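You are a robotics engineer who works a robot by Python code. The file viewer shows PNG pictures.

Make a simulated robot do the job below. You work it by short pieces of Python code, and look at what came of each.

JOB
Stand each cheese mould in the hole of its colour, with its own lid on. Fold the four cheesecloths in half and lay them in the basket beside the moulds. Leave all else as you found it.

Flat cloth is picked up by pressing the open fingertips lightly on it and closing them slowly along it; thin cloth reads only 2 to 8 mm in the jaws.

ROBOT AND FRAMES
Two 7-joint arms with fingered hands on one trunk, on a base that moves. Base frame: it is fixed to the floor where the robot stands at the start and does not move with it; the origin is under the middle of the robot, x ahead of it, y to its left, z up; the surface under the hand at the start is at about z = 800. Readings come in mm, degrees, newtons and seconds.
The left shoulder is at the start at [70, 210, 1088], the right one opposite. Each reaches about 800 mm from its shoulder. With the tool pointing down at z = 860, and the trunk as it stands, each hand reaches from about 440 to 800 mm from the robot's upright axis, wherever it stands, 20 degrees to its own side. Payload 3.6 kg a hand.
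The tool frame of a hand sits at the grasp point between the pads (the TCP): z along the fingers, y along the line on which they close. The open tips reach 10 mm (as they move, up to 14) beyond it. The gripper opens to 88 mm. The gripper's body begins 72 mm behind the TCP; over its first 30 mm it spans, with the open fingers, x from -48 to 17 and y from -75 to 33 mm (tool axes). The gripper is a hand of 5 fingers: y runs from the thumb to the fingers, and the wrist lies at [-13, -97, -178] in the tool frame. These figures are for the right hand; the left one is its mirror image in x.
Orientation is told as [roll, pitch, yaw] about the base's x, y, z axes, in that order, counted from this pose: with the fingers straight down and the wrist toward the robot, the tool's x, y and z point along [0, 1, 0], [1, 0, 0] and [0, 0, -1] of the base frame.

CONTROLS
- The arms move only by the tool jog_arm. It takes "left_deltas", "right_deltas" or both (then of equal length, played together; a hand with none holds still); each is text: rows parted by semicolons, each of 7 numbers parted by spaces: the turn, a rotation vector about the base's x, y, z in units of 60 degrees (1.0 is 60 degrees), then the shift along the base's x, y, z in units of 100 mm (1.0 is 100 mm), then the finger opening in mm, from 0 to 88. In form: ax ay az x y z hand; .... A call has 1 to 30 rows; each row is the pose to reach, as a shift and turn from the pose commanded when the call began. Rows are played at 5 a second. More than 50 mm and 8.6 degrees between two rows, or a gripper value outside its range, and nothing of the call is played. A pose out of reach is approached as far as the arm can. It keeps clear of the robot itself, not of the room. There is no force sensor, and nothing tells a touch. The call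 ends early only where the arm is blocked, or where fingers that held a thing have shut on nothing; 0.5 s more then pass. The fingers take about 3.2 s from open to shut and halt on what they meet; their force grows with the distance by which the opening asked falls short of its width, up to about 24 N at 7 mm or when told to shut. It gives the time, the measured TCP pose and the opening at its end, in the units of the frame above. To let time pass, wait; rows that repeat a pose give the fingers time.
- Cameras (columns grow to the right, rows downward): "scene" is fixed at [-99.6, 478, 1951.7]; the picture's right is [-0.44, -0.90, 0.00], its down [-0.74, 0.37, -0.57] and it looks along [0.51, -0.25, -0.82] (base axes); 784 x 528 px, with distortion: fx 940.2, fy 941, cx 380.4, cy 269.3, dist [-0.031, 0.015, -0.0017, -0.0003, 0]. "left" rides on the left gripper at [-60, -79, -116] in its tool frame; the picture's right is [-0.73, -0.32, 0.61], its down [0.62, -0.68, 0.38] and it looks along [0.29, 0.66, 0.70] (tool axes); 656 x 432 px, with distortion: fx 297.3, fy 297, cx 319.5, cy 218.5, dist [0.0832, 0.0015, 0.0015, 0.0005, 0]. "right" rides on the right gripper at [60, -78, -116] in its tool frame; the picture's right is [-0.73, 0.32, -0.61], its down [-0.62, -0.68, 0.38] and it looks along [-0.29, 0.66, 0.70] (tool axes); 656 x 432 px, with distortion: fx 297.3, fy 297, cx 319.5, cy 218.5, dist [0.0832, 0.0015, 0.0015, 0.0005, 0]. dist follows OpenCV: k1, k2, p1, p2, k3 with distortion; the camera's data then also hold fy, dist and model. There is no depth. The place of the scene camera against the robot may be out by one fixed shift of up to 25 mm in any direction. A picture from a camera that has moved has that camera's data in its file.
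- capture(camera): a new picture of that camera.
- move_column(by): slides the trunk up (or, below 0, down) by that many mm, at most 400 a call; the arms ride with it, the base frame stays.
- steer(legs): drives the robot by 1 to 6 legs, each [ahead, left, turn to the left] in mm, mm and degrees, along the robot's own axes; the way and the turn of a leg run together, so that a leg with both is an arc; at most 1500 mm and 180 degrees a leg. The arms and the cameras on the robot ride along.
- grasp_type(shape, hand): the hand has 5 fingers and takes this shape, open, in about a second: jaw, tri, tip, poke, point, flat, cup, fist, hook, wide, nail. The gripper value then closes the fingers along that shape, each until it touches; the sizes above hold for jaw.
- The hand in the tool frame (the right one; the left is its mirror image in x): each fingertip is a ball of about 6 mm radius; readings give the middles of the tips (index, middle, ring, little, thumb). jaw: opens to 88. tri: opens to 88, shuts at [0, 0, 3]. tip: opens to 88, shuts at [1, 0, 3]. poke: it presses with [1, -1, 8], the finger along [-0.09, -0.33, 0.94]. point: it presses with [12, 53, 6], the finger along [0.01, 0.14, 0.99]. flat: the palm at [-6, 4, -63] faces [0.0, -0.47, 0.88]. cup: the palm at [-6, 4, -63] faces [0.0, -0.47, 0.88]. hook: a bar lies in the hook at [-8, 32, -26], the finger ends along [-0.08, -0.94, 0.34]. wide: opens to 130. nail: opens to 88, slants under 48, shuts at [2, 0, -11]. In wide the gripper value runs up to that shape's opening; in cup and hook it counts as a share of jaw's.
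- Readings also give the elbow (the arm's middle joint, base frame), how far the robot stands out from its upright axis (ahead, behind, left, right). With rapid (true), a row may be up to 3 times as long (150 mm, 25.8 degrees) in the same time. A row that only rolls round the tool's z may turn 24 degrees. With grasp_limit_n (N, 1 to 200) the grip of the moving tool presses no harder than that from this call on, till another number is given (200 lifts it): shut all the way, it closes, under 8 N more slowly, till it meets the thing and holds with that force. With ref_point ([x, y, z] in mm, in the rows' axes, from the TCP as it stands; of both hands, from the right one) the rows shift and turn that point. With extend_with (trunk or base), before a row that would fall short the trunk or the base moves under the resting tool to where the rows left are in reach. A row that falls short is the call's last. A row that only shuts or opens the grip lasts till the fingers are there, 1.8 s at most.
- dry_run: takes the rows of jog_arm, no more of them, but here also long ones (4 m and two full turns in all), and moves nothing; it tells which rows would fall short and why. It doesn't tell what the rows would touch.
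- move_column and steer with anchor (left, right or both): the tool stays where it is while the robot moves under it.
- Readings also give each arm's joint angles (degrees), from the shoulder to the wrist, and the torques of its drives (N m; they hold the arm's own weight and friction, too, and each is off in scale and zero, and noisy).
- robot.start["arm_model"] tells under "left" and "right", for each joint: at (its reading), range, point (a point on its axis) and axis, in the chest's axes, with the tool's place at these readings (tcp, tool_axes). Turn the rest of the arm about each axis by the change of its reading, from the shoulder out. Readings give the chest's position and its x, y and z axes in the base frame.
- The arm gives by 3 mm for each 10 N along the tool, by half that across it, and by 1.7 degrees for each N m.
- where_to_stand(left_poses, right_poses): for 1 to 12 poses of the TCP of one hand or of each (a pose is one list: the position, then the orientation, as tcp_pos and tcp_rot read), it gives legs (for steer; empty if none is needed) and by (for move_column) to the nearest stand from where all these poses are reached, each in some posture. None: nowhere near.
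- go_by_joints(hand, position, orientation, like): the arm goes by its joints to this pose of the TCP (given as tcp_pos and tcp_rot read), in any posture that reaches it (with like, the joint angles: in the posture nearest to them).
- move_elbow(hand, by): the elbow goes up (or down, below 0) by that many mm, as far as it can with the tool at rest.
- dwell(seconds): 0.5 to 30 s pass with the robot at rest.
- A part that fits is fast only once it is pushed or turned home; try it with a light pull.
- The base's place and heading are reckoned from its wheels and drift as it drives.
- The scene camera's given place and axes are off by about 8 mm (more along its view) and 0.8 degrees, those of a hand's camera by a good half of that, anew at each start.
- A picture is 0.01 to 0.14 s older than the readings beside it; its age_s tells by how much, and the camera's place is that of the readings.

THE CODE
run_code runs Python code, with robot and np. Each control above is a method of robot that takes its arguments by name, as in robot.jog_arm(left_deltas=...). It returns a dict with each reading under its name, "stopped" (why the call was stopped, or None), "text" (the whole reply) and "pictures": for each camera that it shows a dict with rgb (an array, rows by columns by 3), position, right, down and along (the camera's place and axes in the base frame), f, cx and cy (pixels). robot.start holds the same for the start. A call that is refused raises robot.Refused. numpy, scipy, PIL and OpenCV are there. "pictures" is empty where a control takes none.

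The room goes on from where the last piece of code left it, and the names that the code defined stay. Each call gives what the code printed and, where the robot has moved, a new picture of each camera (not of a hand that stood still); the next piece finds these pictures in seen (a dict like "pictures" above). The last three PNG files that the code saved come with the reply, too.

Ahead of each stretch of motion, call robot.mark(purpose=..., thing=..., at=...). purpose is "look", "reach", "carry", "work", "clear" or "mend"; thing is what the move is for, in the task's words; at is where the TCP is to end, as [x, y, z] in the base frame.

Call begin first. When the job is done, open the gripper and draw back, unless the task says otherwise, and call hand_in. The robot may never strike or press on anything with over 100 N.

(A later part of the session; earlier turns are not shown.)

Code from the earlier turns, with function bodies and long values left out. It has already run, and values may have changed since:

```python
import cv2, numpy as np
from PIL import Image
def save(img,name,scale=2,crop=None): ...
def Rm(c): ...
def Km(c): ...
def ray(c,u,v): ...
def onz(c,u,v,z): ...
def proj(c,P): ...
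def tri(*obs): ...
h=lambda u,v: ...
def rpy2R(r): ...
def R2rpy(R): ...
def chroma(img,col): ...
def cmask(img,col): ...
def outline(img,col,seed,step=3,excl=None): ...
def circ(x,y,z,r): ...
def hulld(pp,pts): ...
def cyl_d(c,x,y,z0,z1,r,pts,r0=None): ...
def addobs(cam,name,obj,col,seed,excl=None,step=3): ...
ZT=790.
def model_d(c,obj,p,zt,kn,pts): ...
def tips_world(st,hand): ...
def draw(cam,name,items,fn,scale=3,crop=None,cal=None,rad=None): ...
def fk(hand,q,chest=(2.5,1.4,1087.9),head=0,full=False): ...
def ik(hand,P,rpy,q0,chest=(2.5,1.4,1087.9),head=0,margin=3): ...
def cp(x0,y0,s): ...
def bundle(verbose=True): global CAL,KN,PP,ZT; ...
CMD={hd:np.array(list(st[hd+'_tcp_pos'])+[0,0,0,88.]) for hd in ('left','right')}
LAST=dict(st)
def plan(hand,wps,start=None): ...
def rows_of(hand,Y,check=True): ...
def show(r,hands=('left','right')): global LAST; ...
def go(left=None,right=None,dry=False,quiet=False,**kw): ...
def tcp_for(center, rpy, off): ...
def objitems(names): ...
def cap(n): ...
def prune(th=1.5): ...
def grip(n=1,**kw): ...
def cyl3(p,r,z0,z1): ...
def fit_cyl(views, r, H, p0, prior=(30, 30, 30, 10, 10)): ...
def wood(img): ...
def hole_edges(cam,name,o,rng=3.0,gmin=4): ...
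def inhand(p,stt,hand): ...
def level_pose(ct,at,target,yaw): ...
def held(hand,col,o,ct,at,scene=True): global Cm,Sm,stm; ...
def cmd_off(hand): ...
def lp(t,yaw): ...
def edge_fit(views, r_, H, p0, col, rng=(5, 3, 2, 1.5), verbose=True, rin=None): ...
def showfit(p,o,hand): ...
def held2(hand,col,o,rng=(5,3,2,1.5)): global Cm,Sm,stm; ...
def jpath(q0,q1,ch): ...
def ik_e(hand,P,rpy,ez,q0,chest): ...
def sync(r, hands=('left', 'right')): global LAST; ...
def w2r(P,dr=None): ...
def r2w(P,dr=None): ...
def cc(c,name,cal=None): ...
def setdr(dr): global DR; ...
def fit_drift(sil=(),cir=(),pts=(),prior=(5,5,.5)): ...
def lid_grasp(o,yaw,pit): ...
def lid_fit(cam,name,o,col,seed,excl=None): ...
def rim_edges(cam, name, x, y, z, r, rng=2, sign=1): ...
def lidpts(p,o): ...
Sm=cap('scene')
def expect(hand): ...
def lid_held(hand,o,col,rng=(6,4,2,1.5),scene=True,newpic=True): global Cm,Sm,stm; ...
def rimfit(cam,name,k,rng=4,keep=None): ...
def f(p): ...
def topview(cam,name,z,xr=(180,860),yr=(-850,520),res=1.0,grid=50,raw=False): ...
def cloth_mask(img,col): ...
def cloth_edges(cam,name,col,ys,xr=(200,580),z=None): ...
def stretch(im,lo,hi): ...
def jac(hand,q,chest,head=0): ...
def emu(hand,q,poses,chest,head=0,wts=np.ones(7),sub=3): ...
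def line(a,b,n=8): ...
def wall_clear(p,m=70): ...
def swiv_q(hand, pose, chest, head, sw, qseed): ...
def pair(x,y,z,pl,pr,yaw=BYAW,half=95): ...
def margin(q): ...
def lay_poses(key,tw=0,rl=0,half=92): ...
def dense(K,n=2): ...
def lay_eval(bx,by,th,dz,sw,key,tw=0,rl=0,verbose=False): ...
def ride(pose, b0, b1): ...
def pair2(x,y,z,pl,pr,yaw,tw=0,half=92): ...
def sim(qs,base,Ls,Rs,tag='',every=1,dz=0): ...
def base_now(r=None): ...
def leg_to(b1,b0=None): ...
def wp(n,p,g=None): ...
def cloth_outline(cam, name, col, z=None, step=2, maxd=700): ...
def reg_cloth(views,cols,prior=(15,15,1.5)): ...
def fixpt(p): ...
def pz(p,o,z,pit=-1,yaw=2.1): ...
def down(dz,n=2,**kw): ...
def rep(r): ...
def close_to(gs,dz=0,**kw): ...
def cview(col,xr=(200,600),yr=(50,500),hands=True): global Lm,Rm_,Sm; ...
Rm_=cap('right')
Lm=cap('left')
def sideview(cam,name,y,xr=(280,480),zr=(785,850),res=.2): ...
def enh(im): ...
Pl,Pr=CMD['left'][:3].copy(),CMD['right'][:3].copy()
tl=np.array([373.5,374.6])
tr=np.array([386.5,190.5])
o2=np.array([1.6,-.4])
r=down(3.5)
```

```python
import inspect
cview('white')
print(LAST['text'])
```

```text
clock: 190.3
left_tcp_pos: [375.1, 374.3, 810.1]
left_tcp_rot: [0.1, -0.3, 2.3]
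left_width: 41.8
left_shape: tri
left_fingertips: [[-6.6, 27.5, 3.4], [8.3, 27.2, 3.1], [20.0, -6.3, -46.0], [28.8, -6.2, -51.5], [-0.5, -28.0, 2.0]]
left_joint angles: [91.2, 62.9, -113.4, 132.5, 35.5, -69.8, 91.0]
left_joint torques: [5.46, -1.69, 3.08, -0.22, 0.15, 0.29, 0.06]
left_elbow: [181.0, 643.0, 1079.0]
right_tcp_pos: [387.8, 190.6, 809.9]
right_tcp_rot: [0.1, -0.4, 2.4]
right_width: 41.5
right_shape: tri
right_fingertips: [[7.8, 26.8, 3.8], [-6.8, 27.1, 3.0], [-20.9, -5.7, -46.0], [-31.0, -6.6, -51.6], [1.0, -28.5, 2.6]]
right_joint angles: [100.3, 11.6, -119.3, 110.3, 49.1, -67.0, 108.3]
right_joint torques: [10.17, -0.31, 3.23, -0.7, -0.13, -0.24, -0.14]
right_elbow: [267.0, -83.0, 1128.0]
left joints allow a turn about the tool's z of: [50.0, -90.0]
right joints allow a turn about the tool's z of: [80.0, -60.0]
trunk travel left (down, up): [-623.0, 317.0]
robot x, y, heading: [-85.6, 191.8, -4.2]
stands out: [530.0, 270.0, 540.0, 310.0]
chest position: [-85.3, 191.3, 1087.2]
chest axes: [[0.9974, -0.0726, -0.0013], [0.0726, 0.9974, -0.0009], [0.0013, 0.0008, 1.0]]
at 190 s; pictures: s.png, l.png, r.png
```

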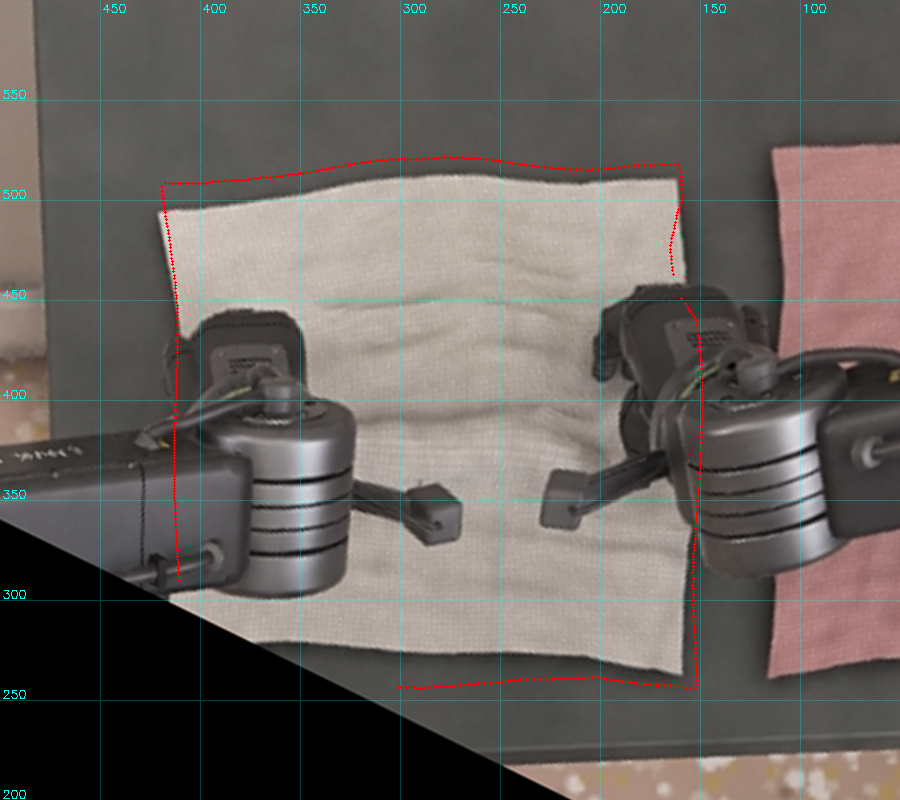

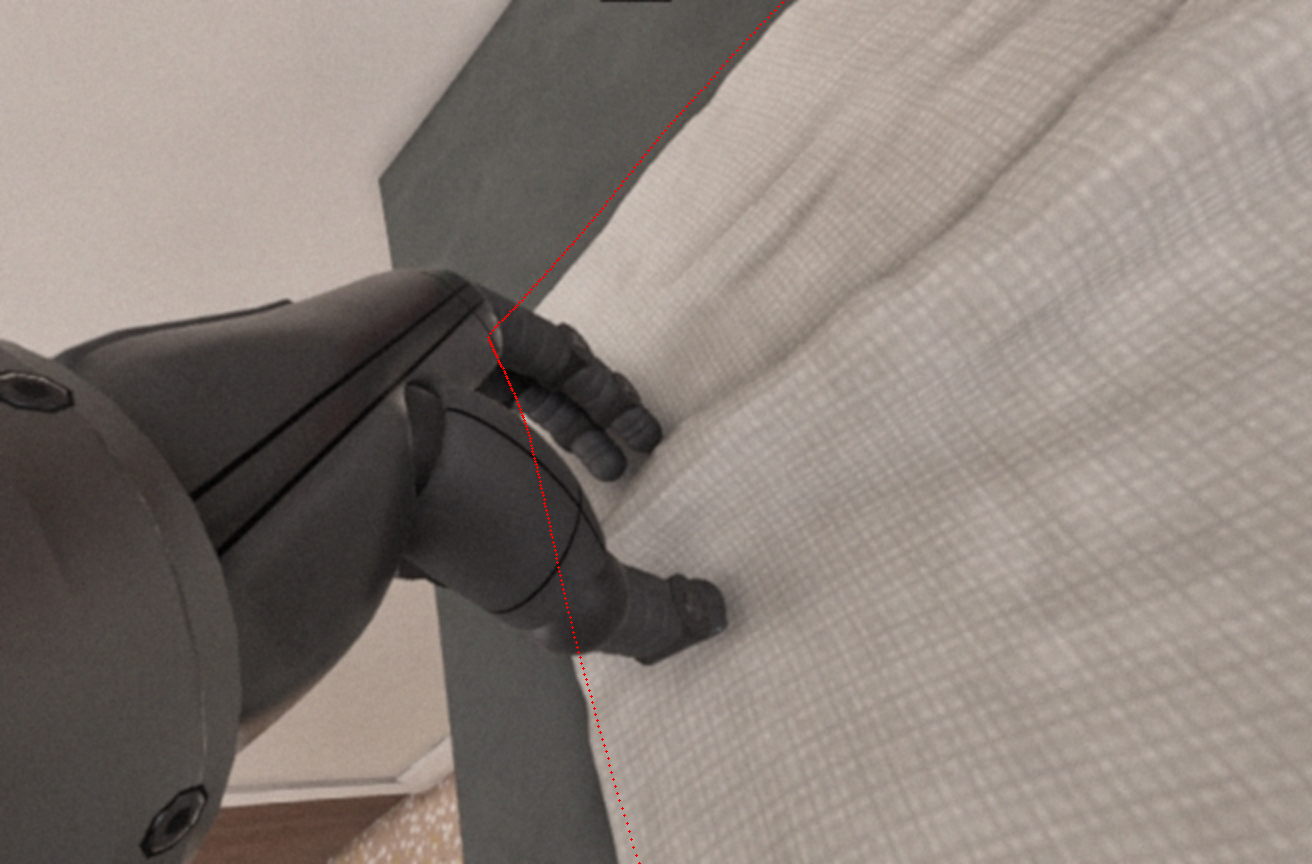

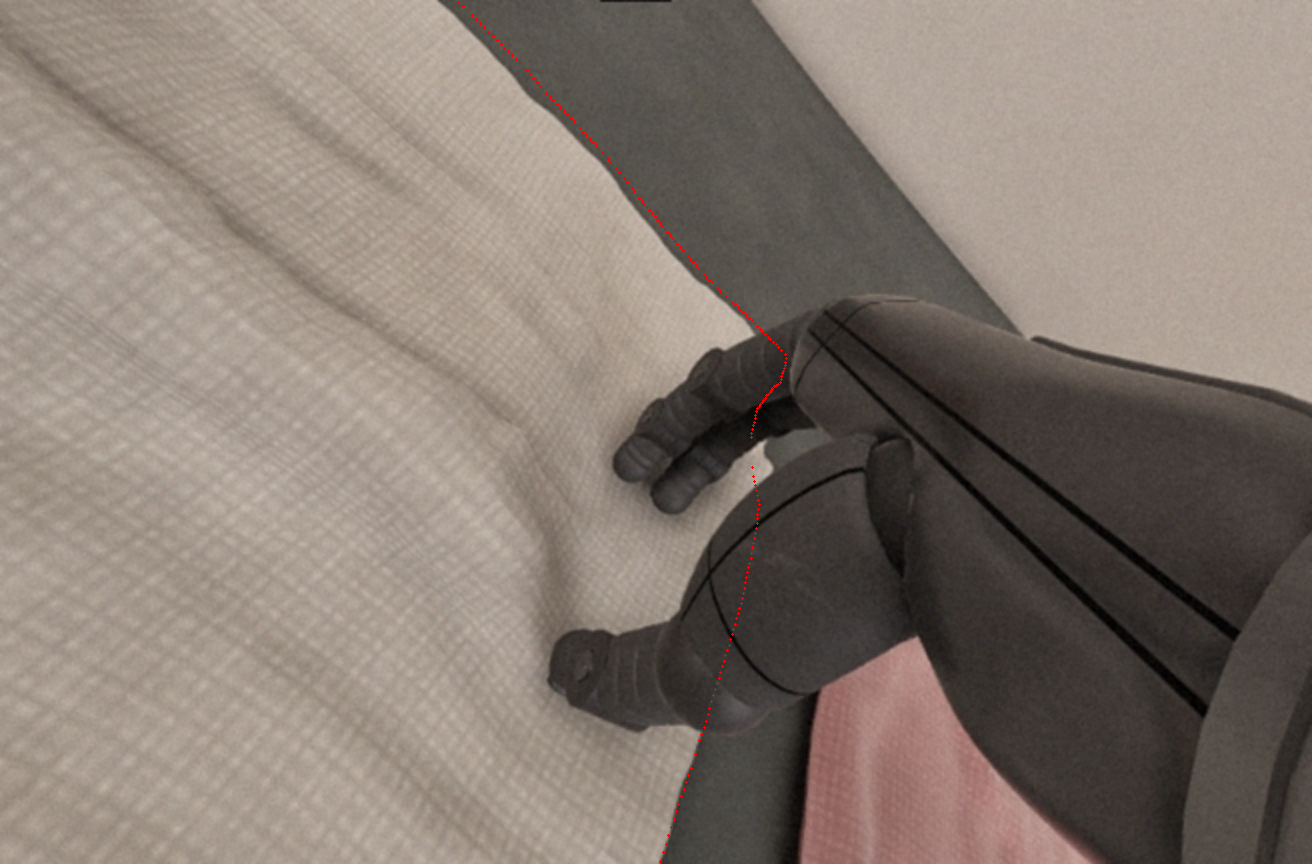

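```python
robot.mark(purpose='work',thing='white cheesecloth: pinch its middle line',at=[400,191,808])
def gather(g1,n,dz=0,frac=.5,hands=('left','right'),**kw):
    a={}
    for hd in hands:
        Y=np.tile(CMD[hd],(n,1)); t=np.arange(1,n+1)/n; g0=CMD[hd][6]
        Y[:,6]=g0+(g1-g0)*t; yaw=np.radians(CMD[hd][5])
        Y[:,0]+=frac*(g0-g1)*t*np.cos(yaw); Y[:,1]+=frac*(g0-g1)*t*np.sin(yaw); Y[:,2]+=dz*t; a[hd]=Y
    r=go(**a,quiet=True,**kw); print('t',r['clock']); rep(r); return r
r=gather(18,6)
print(r['left_fingertips'],r['right_fingertips'])
cview('white')
```

```text
t 192.0
left [388.1, 374.5, 809.5] [0.1, -0.3, 2.3] w 14.3 off [-1.01  0.16 -2.    0.2   0.1  -0.1 ] dtq [-1.43  0.65 -1.94  1.14  1.05 -0.07 -0.15] tips [[400.2, 368.3, 807.1], [398.0, 383.4, 808.4], [383.2, 373.7, 809.5]]
right [399.9, 190.5, 808.5] [0.1, -0.6, 2.3] w 15.6 off [ 0.19  0.08 -1.   -0.1   0.3   0.  ] dtq [-1.36 -0.32 -1.22  0.64  0.57  0.   -0.06] tips [[411.6, 197.9, 806.9], [410.6, 184.1, 807.1], [395.3, 191.4, 808.2]]
[[-6.7, 11.8, 2.5], [8.5, 10.2, 1.2], [21.3, -4.9, -53.9], [30.7, -4.6, -59.0], [-0.6, -4.9, 0.0]] [[6.9, 12.0, 1.7], [-6.8, 10.4, 1.5], [-21.2, -5.4, -53.8], [-31.2, -5.2, -59.0], [1.1, -4.6, 0.3]]
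at 192 s; pictures: scene, right, left, s.png, l.png, r.png
```

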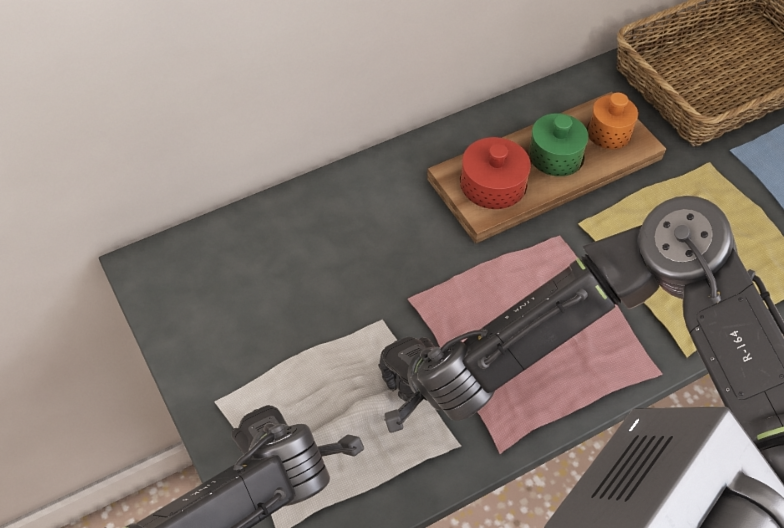

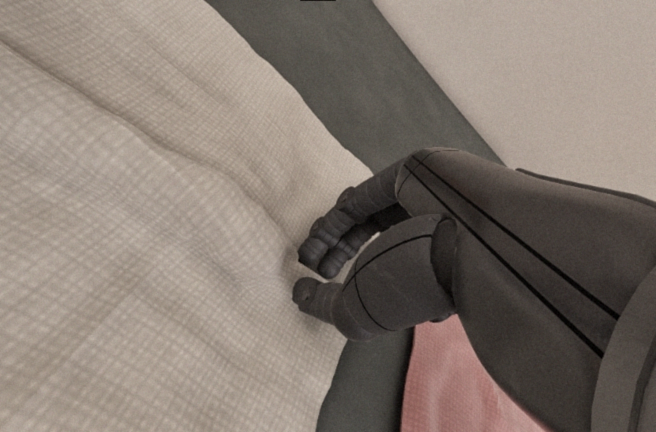

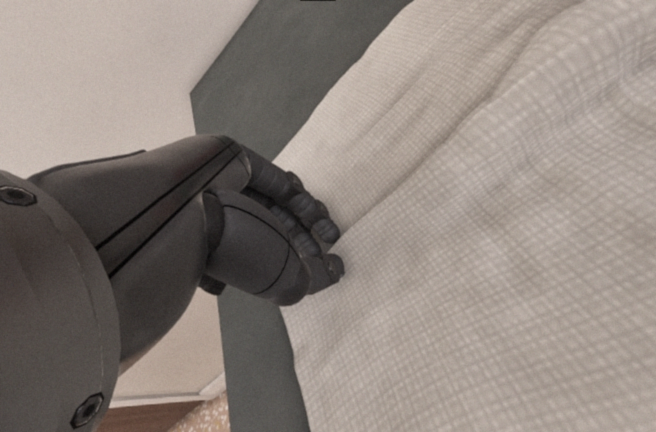

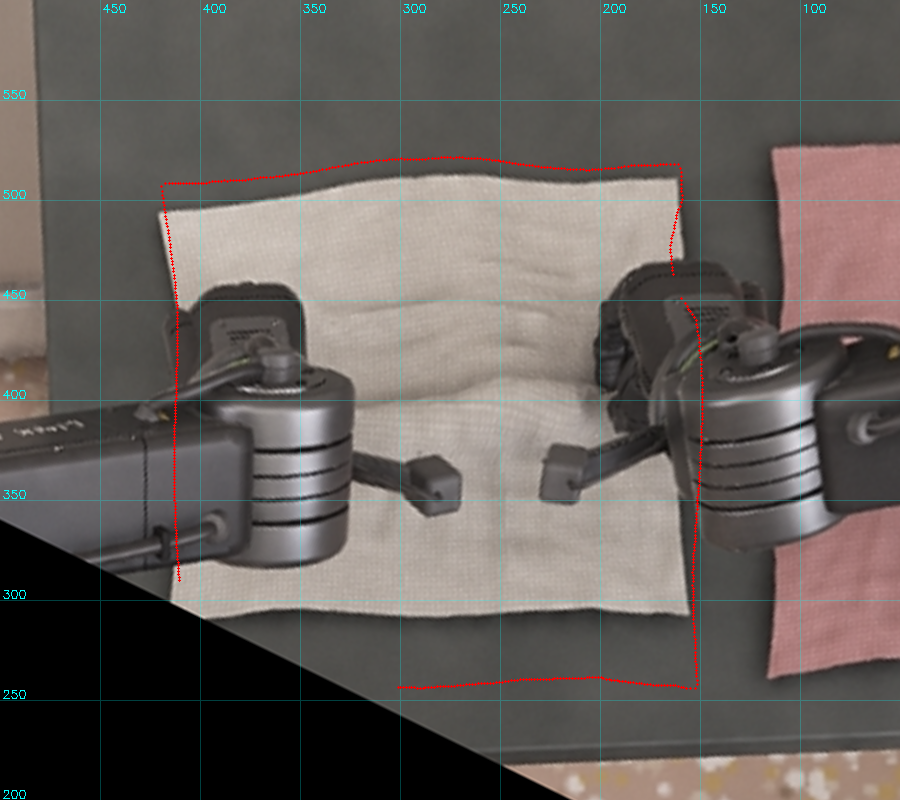

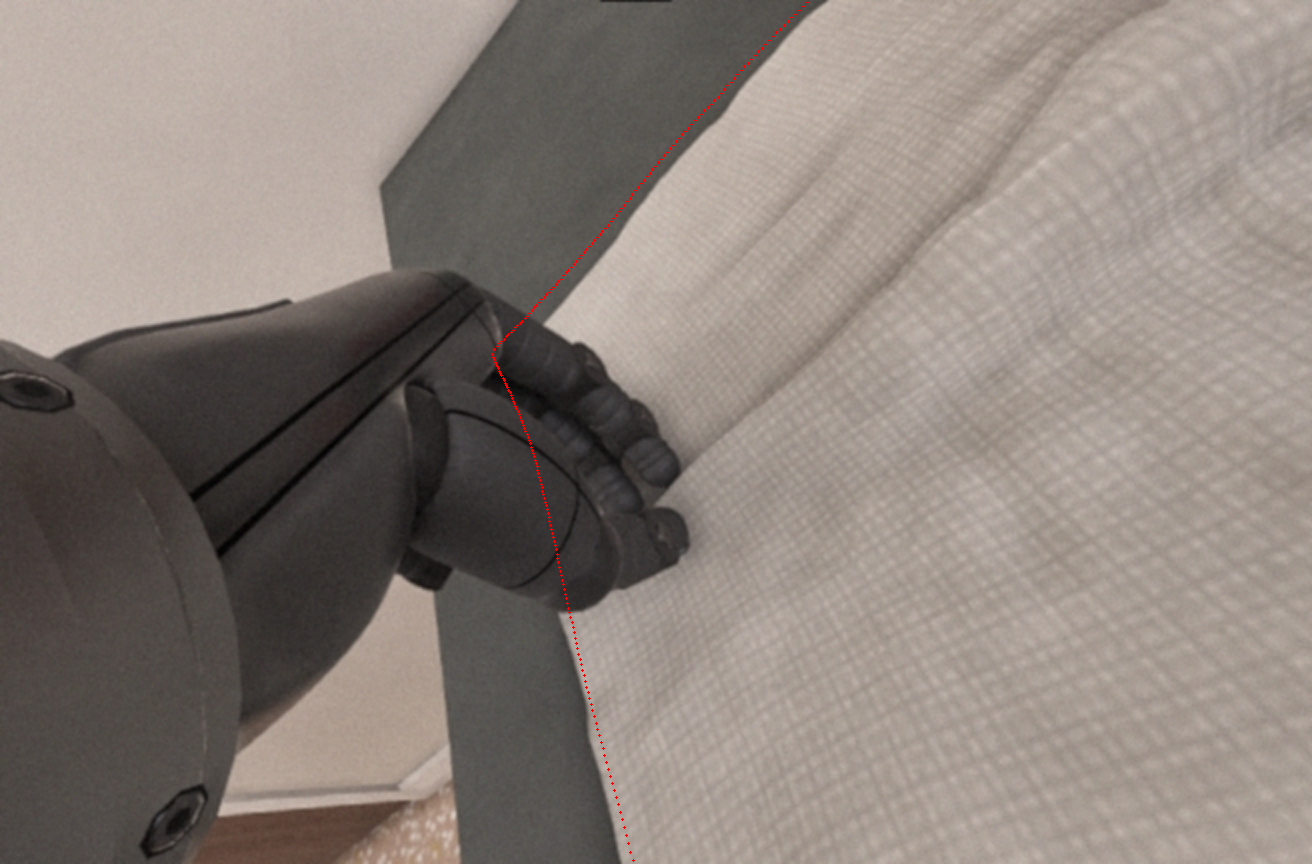

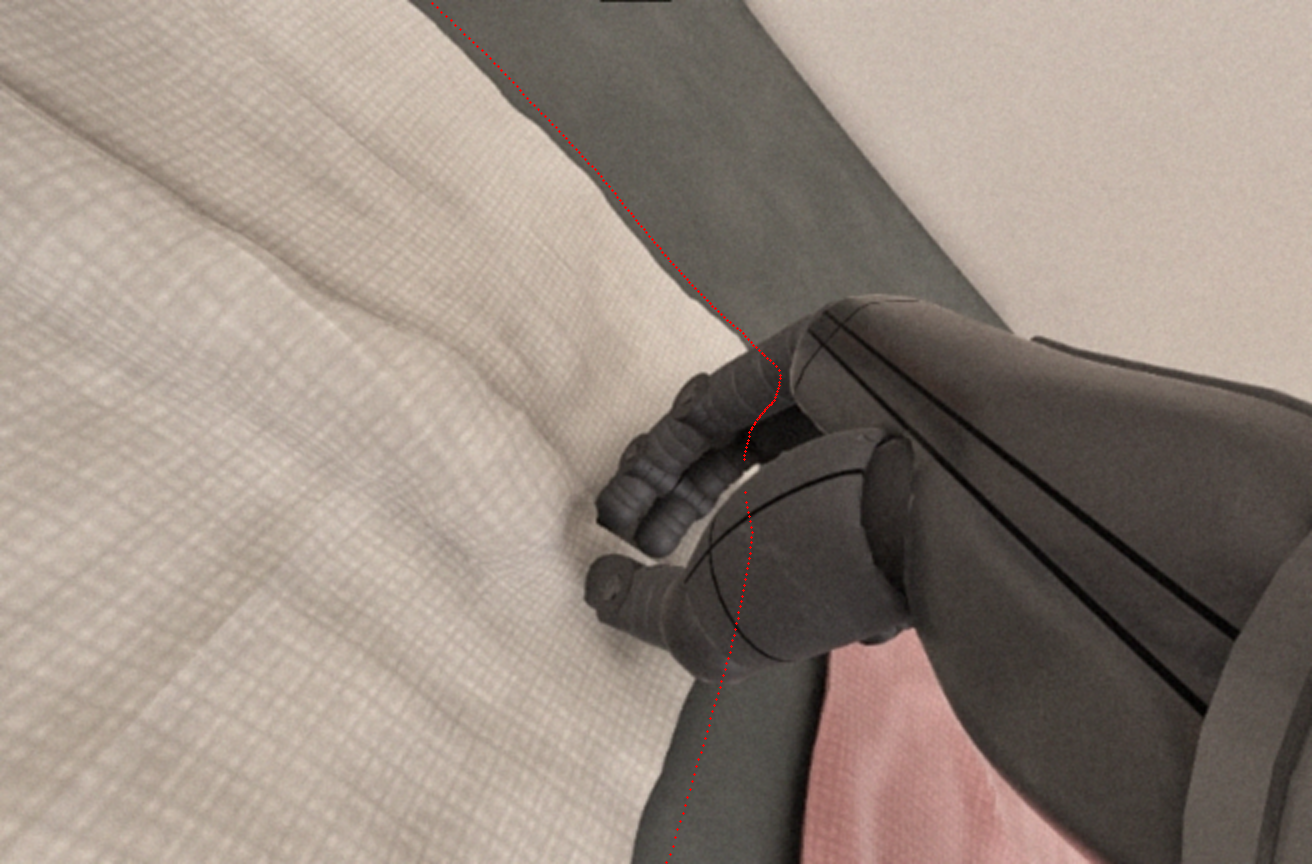

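```python
def zoomtips(L=None,R=None,k=6):
    L=L or Lm; R=R or Rm_
    from PIL import ImageOps
    a=Image.fromarray(L['rgb'][170:330,250:410]).resize((160*k,160*k),Image.BICUBIC); b=Image.fromarray(R['rgb'][190:350,230:390]).resize((160*k,160*k),Image.BICUBIC)
    ImageOps.autocontrast(a).save('zl.png'); ImageOps.autocontrast(b).save('zr.png')
zoomtips()
```

```text
at 192 s; pictures: zl.png, zr.png
```

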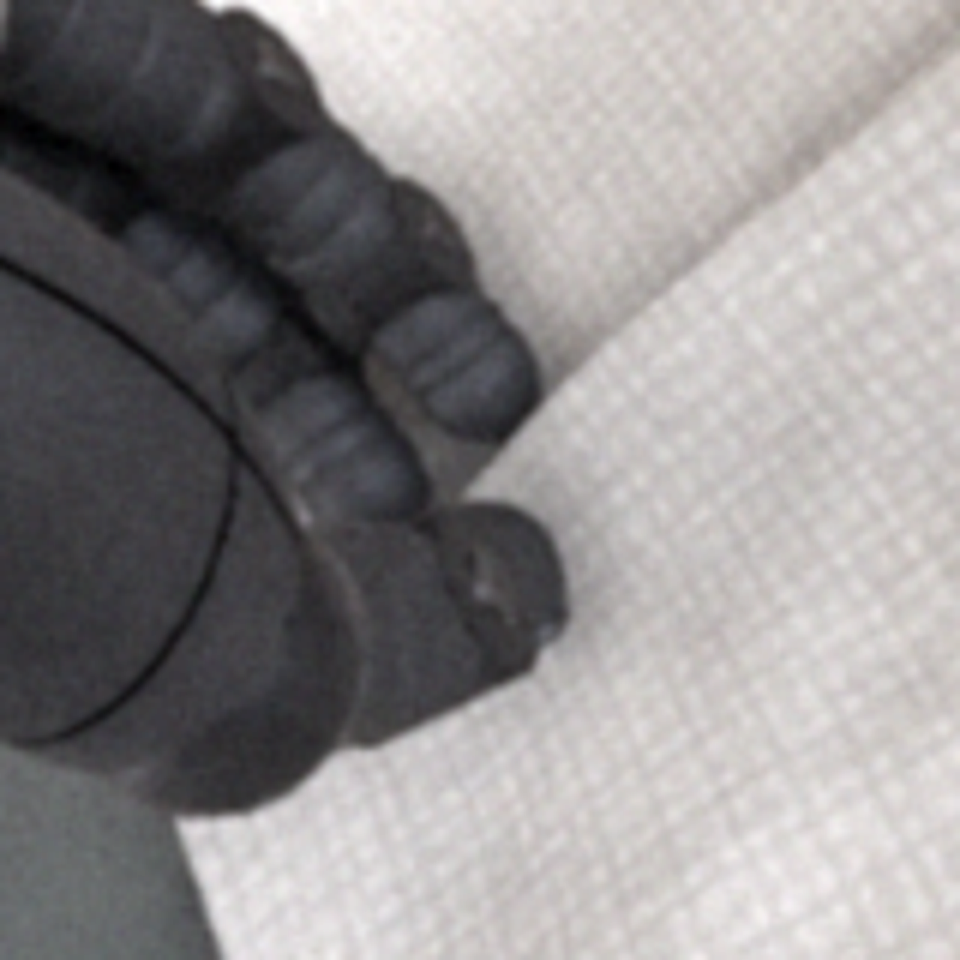

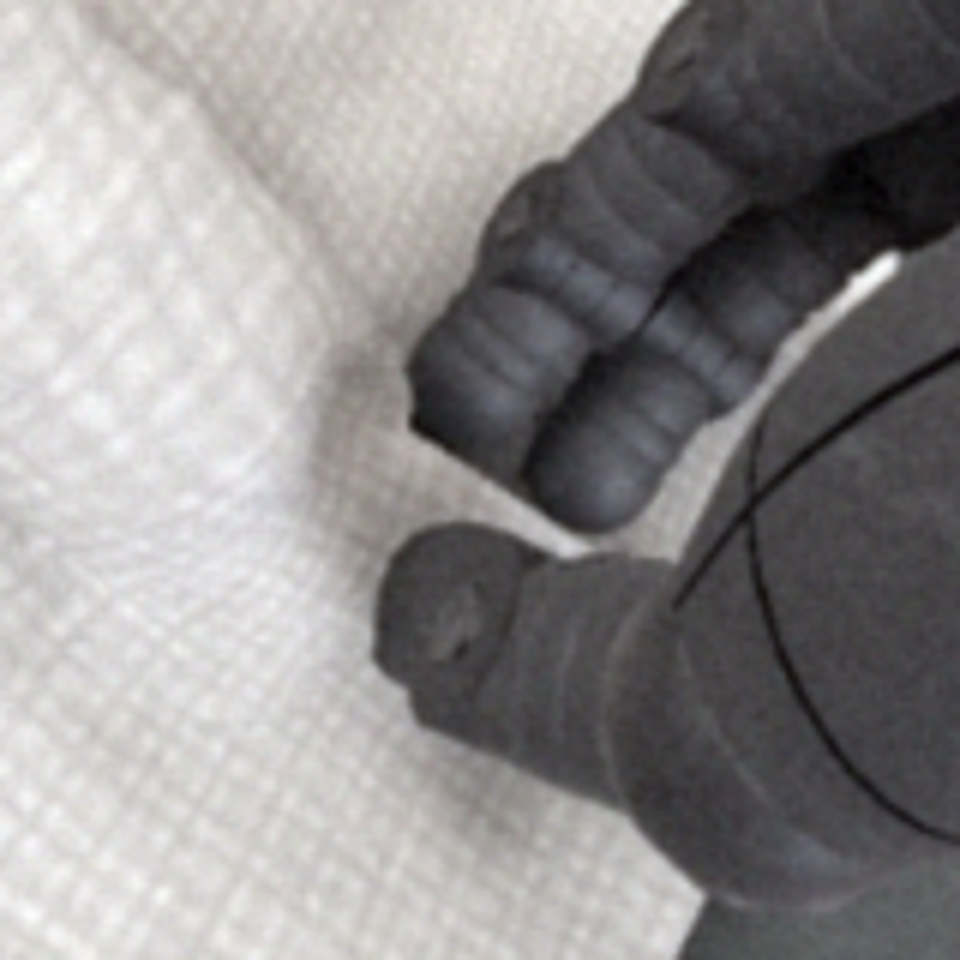

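```python
r=gather(0,5,dz=1.2,frac=0.1)
print(r['left_fingertips'],r['right_fingertips'])
Lm=cap('left'); Rm_=cap('right'); zoomtips()
```

```text
t 194.2
left [388.1, 374.6, 810.1] [0.2, -0.1, 2.3] w 7.5 off [ 0.79  0.13 -1.4   0.1  -0.1  -0.1 ] dtq [-1.2   0.01 -0.98 -0.27  0.44 -0.14 -0.01] tips [[396.9, 367.8, 808.6], [394.1, 381.9, 807.4], [385.1, 373.1, 810.2]]
right [400.2, 190.6, 809.2] [0.1, -0.4, 2.4] w 10.2 off [ 1.69  0.05 -0.5  -0.1   0.1  -0.1 ] dtq [ 0.16  0.53 -0.46 -0.58 -0.1  -0.11  0.06] tips [[408.9, 198.2, 806.5], [409.4, 182.5, 806.8], [394.8, 190.8, 808.5]]
[[-7.2, 8.5, 1.5], [7.0, 6.3, 2.7], [21.0, -4.8, -54.2], [30.7, -4.6, -59.0], [-1.4, -3.1, -0.1]] [[7.2, 9.0, 2.8], [-8.5, 8.8, 2.4], [-21.4, -4.0, -54.7], [-31.2, -5.2, -59.0], [0.4, -5.4, 0.7]]
at 194 s; pictures: scene, right, left, zl.png, zr.png
```

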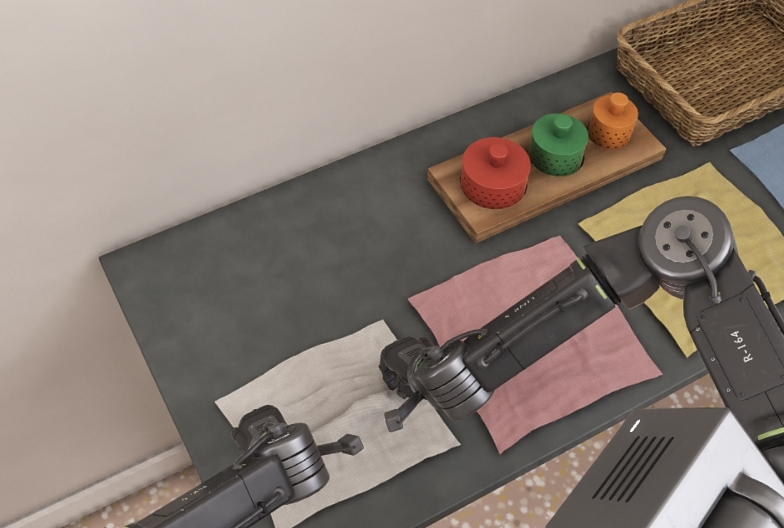

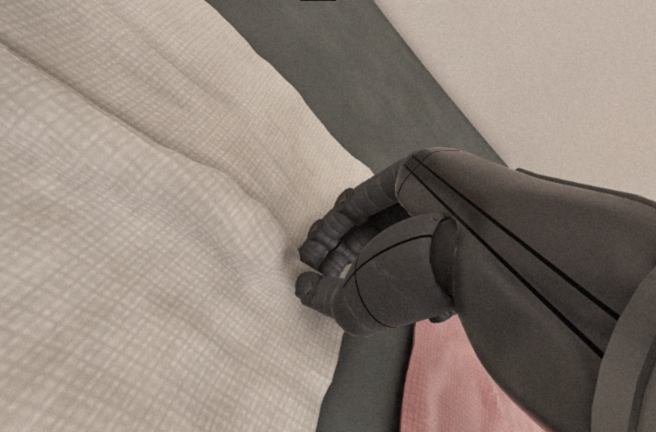

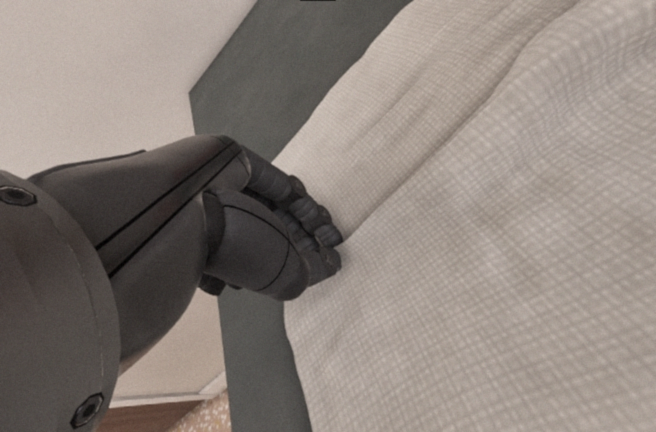

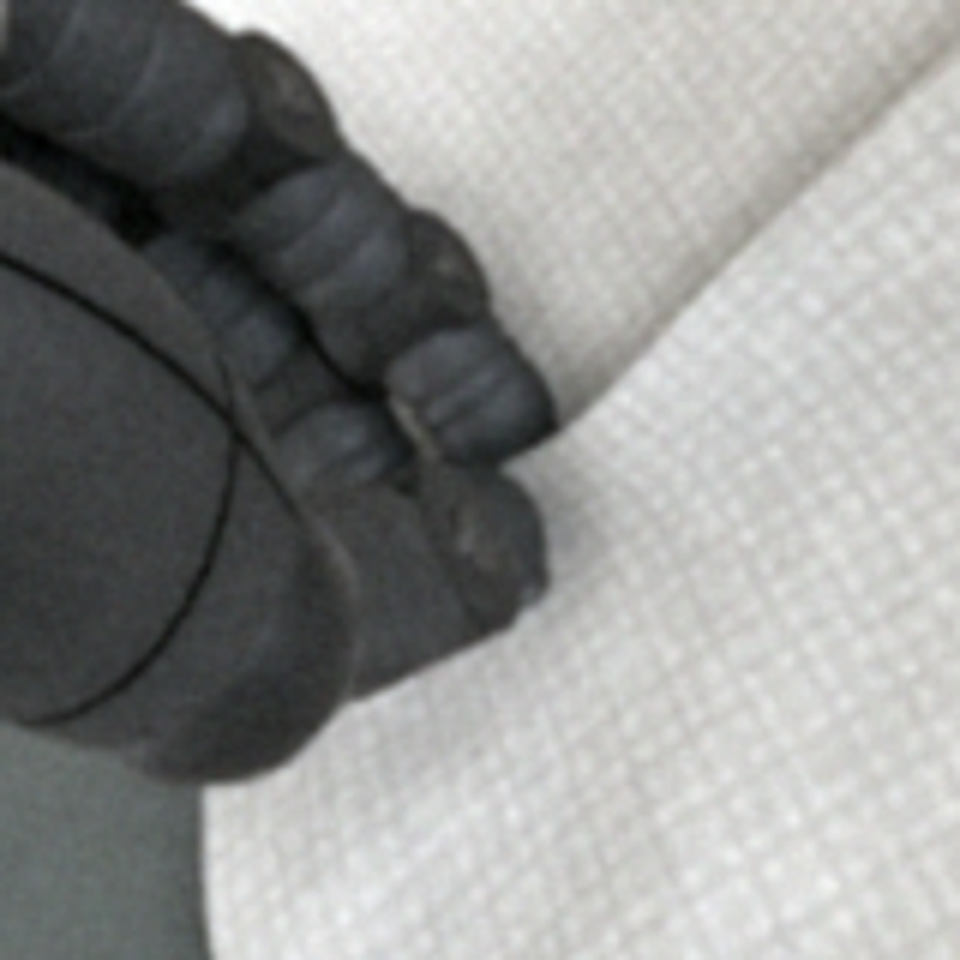

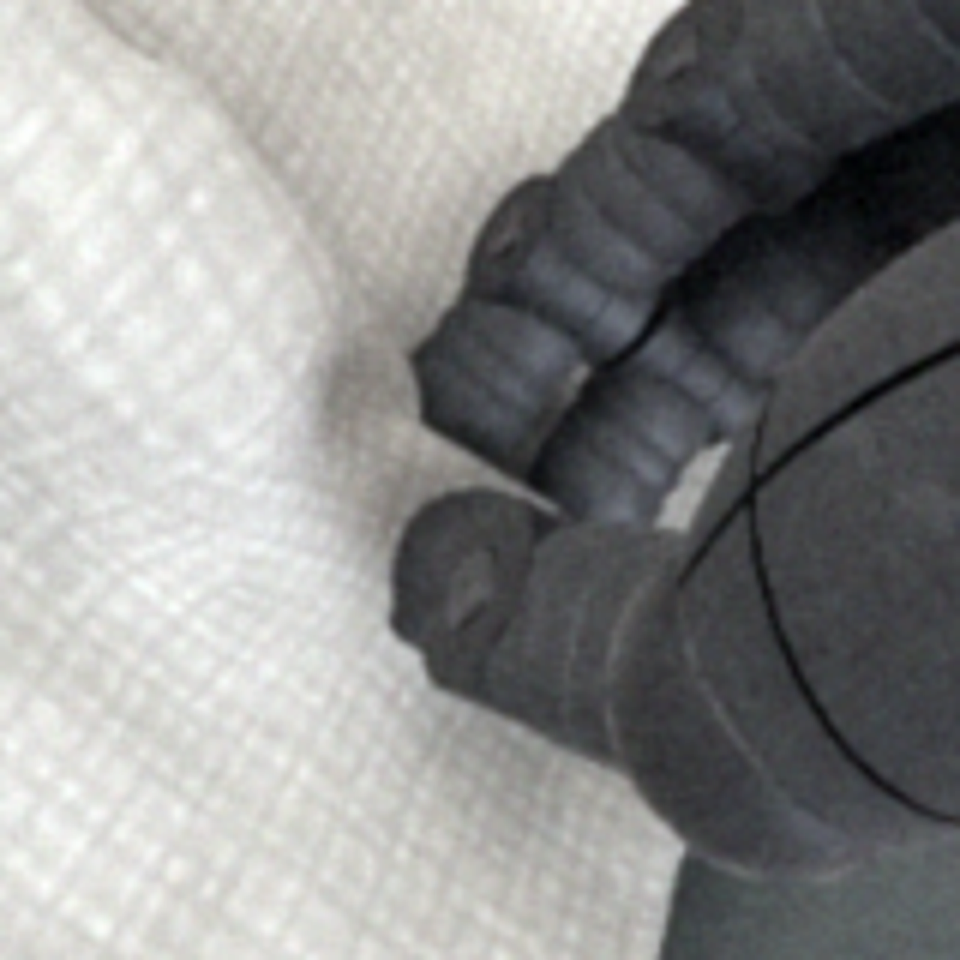

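```python
robot.mark(purpose='work',thing='white cheesecloth: lift by its middle so it folds in half',at=[400,191,955])
r=go(left=[(5,CMD['left'][:3]+[0,0,20],None,None)],right=[(5,CMD['right'][:3]+[0,0,20],None,None)],quiet=True); rep(r)
print(r['left_fingertips'],r['right_fingertips'])
Lm=cap('left'); Rm_=cap('right'); zoomtips()
```

```text
left [388.5, 374.9, 828.8] [0.1, 0.0, 2.3] w 5.8 off [ 0.39 -0.17 -0.1   0.2  -0.2  -0.1 ] dtq [ 0.97  0.71  0.31  0.06  0.   -0.04 -0.02] tips [[397.3, 368.0, 827.3], [391.7, 383.4, 827.6], [389.0, 373.8, 830.3]]
right [401.9, 191.1, 828.7] [0.1, -0.4, 2.4] w 5.4 off [-0.01 -0.45  0.   -0.1   0.1  -0.1 ] dtq [ 0.46  0.35  0.09  0.01  0.01 -0.12  0.04] tips [[409.4, 199.3, 826.5], [410.7, 184.1, 824.9], [396.5, 191.3, 828.0]]
[[-7.2, 8.5, 1.5], [8.4, 3.5, 1.2], [21.3, -4.9, -55.2], [30.7, -4.6, -59.0], [-1.1, 0.5, -1.5]] [[7.9, 7.8, 2.3], [-7.4, 8.5, 3.8], [-21.4, -4.0, -54.7], [-30.9, -5.0, -57.8], [0.4, -5.4, 0.7]]
at 196 s; pictures: scene, right, left, zl.png, zr.png
```

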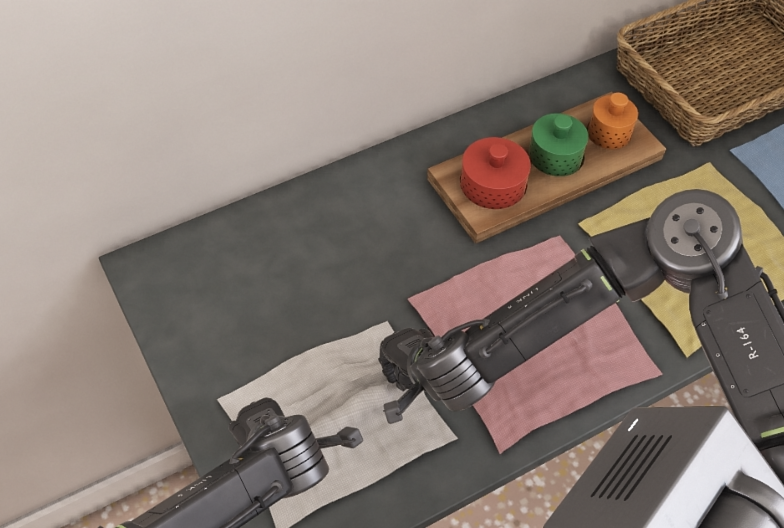

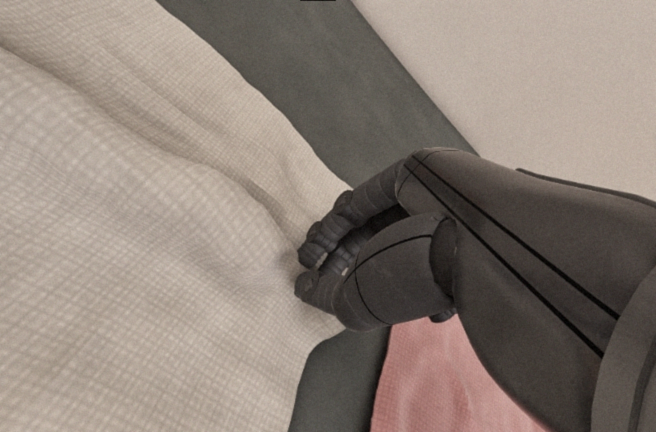

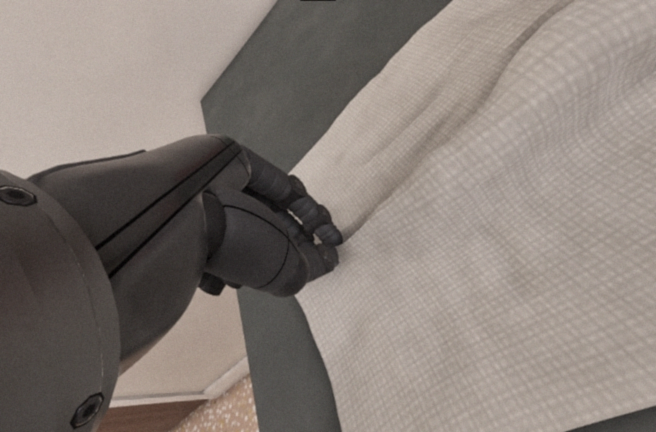

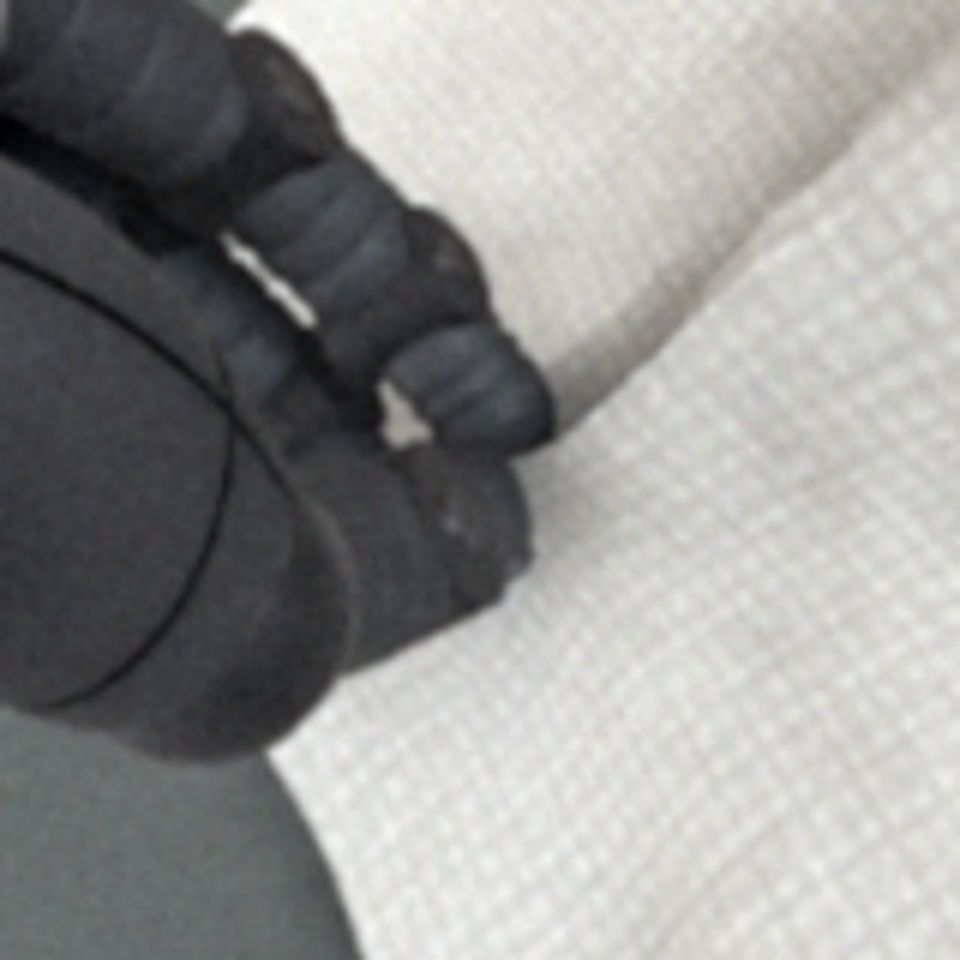

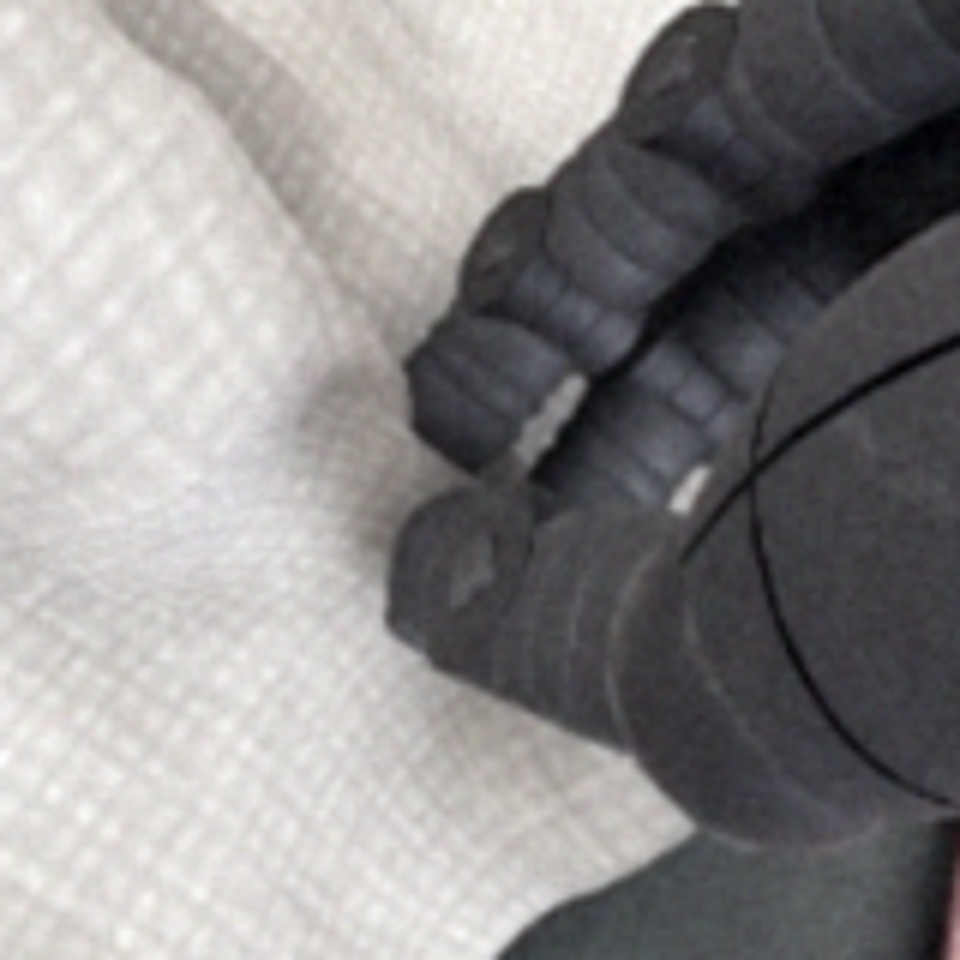

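```python
r=go(left=[(10,CMD['left'][:3]+[0,0,125],None,None)],right=[(10,CMD['right'][:3]+[0,0,125],None,None)],quiet=True); rep(r)
print(r['left_fingertips'],r['right_fingertips'])
Lm=cap('left'); Rm_=cap('right'); Sm=cap('scene')
Image.fromarray(Sm['rgb'][240:528,150:550]).resize((1200,864),Image.BICUBIC).save('s.png')
```

```text
t 198.2 stopped: stopped in row 10 (left hand): the held thing left the tool; the commanded pose is now the measured one base [-85.6, 191.8, -4.2] chest [-84.0, 191.4, 1087.0]
  left [389.2, 375.5, 952.1] [0.1, 0.0, 2.3] w 0.0 cmd [388.9 374.7 953.7   0.3  -0.2   2.2   0. ] q [120.5, 63.1, -114.6, 132.6, 65.1, -74.2, 79.7] tq [8.42, -4.24, 5.2, -2.22, -0.33, 0.13, 0.03] elbow [163.0, 645.0, 1159.0]
  right [401.6, 191.7, 951.9] [0.1, -0.4, 2.4] w 5.4 cmd [401.9 190.7 953.7   0.   -0.3   2.3   0. ] q [118.5, 14.8, -111.4, 110.2, 72.2, -67.2, 95.1] tq [13.14, -0.19, 4.39, -2.58, -0.62, -0.14, -0.06] elbow [235.0, -96.0, 1223.0]
clock: 198.2
left_tcp_pos: [389.2, 375.5, 952.1]
left_tcp_rot: [0.1, 0.0, 2.3]
left_width: 0.0
left_shape: tri
left_fingertips: [[-6.9, 4.1, 2.5], [8.2, 1.2, 3.1], [21.2, -5.9, -48.0], [30.1, -6.3, -54.3], [-1.0, -3.1, 2.6]]
left_joint angles: [120.5, 63.1, -114.6, 132.6, 65.1, -74.2, 79.7]
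left_joint torques: [8.42, -4.24, 5.2, -2.22, -0.33, 0.13, 0.03]
left_elbow: [163.0, 645.0, 1159.0]
right_tcp_pos: [401.6, 191.7, 951.9]
right_tcp_rot: [0.1, -0.4, 2.4]
right_width: 5.4
right_shape: tri
right_fingertips: [[7.9, 7.8, 2.3], [-7.4, 8.5, 3.8], [-21.4, -4.0, -54.7], [-30.9, -5.0, -57.8], [0.4, -5.4, 0.7]]
right_joint angles: [118.5, 14.8, -111.4, 110.2, 72.2, -67.2, 95.1]
right_joint torques: [13.14, -0.19, 4.39, -2.58, -0.62, -0.14, -0.06]
right_elbow: [235.0, -96.0, 1223.0]
left joints allow a turn about the tool's z of: [140.0, -80.0]
right joints allow a turn about the tool's z of: [70.0, -130.0]
trunk travel left (down, up): [-623.0, 317.0]
robot x, y, heading: [-85.6, 191.8, -4.2]
stands out: [530.0, 270.0, 540.0, 320.0]
chest position: [-84.0, 191.4, 1087.0]
chest axes: [[0.9974, -0.0726, -0.0026], [0.0726, 0.9974, -0.0012], [0.0026, 0.001, 1.0]]
stopped in row 10 (left hand): the held thing left the tool; the commanded pose is now the measured one
Traceback (most recent call last):
  File "code82", line 1, in <module>
    r=go(left=[(10,CMD['left'][:3]+[0,0,125],None,None)],right=[(10,CMD['right'][:3]+[0,0,125],None,None)],quiet=True); rep(r)
  File "code8", line 42, in go
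    if r['stopped']: print(r['text']); raise RuntimeError('stopped')
                                       ^^^^^^^^^^^^^^^^^^^^^^^^^^^^^
RuntimeError: stopped
at 198 s; pictures: scene, right, left
```

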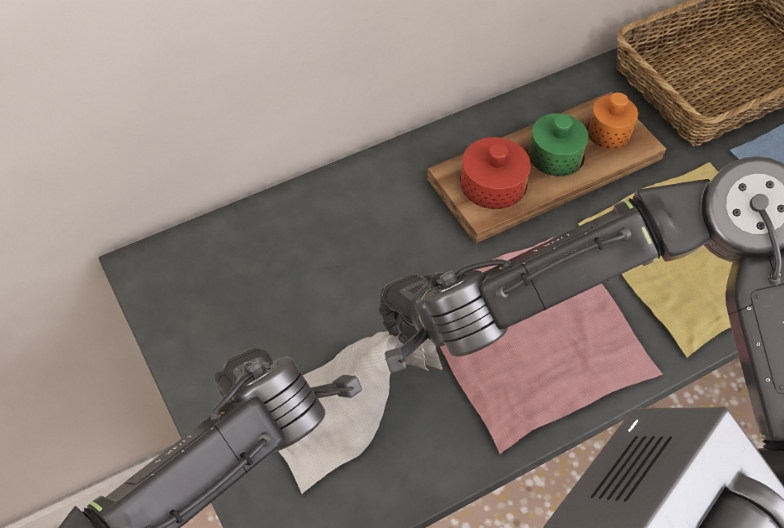

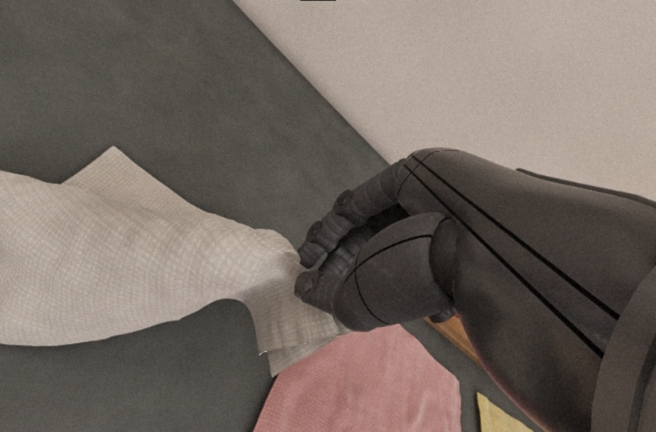

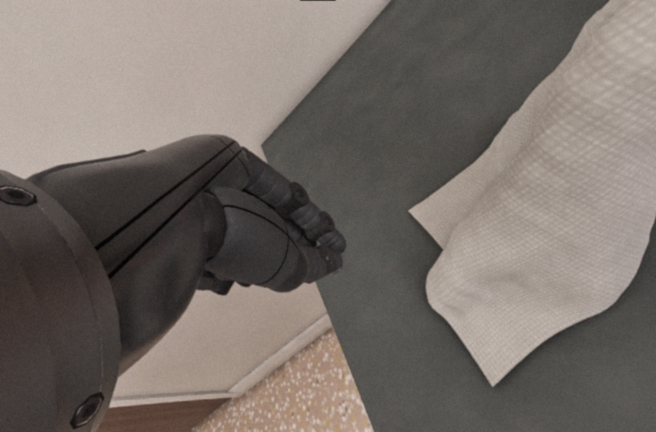

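```python
for hd in('left','right'): CMD[hd][:6]=np.r_[LAST[hd+'_tcp_pos'],LAST[hd+'_tcp_rot']]
Lm=cap('left'); Rm_=cap('right'); Sm=cap('scene')
from PIL import ImageOps
Image.fromarray(Sm['rgb'][280:528,200:500]).resize((1200,992),Image.BICUBIC).save('s.png')
ImageOps.autocontrast(Image.fromarray(Lm['rgb'][0:432,356:656]).resize((900,1296),Image.BICUBIC)).save('l.png')
ImageOps.autocontrast(Image.fromarray(Rm_['rgb'][120:420,0:400]).resize((1200,900),Image.BICUBIC)).save('r.png')
```

```text
at 199 s; pictures: s.png, l.png, r.png
```

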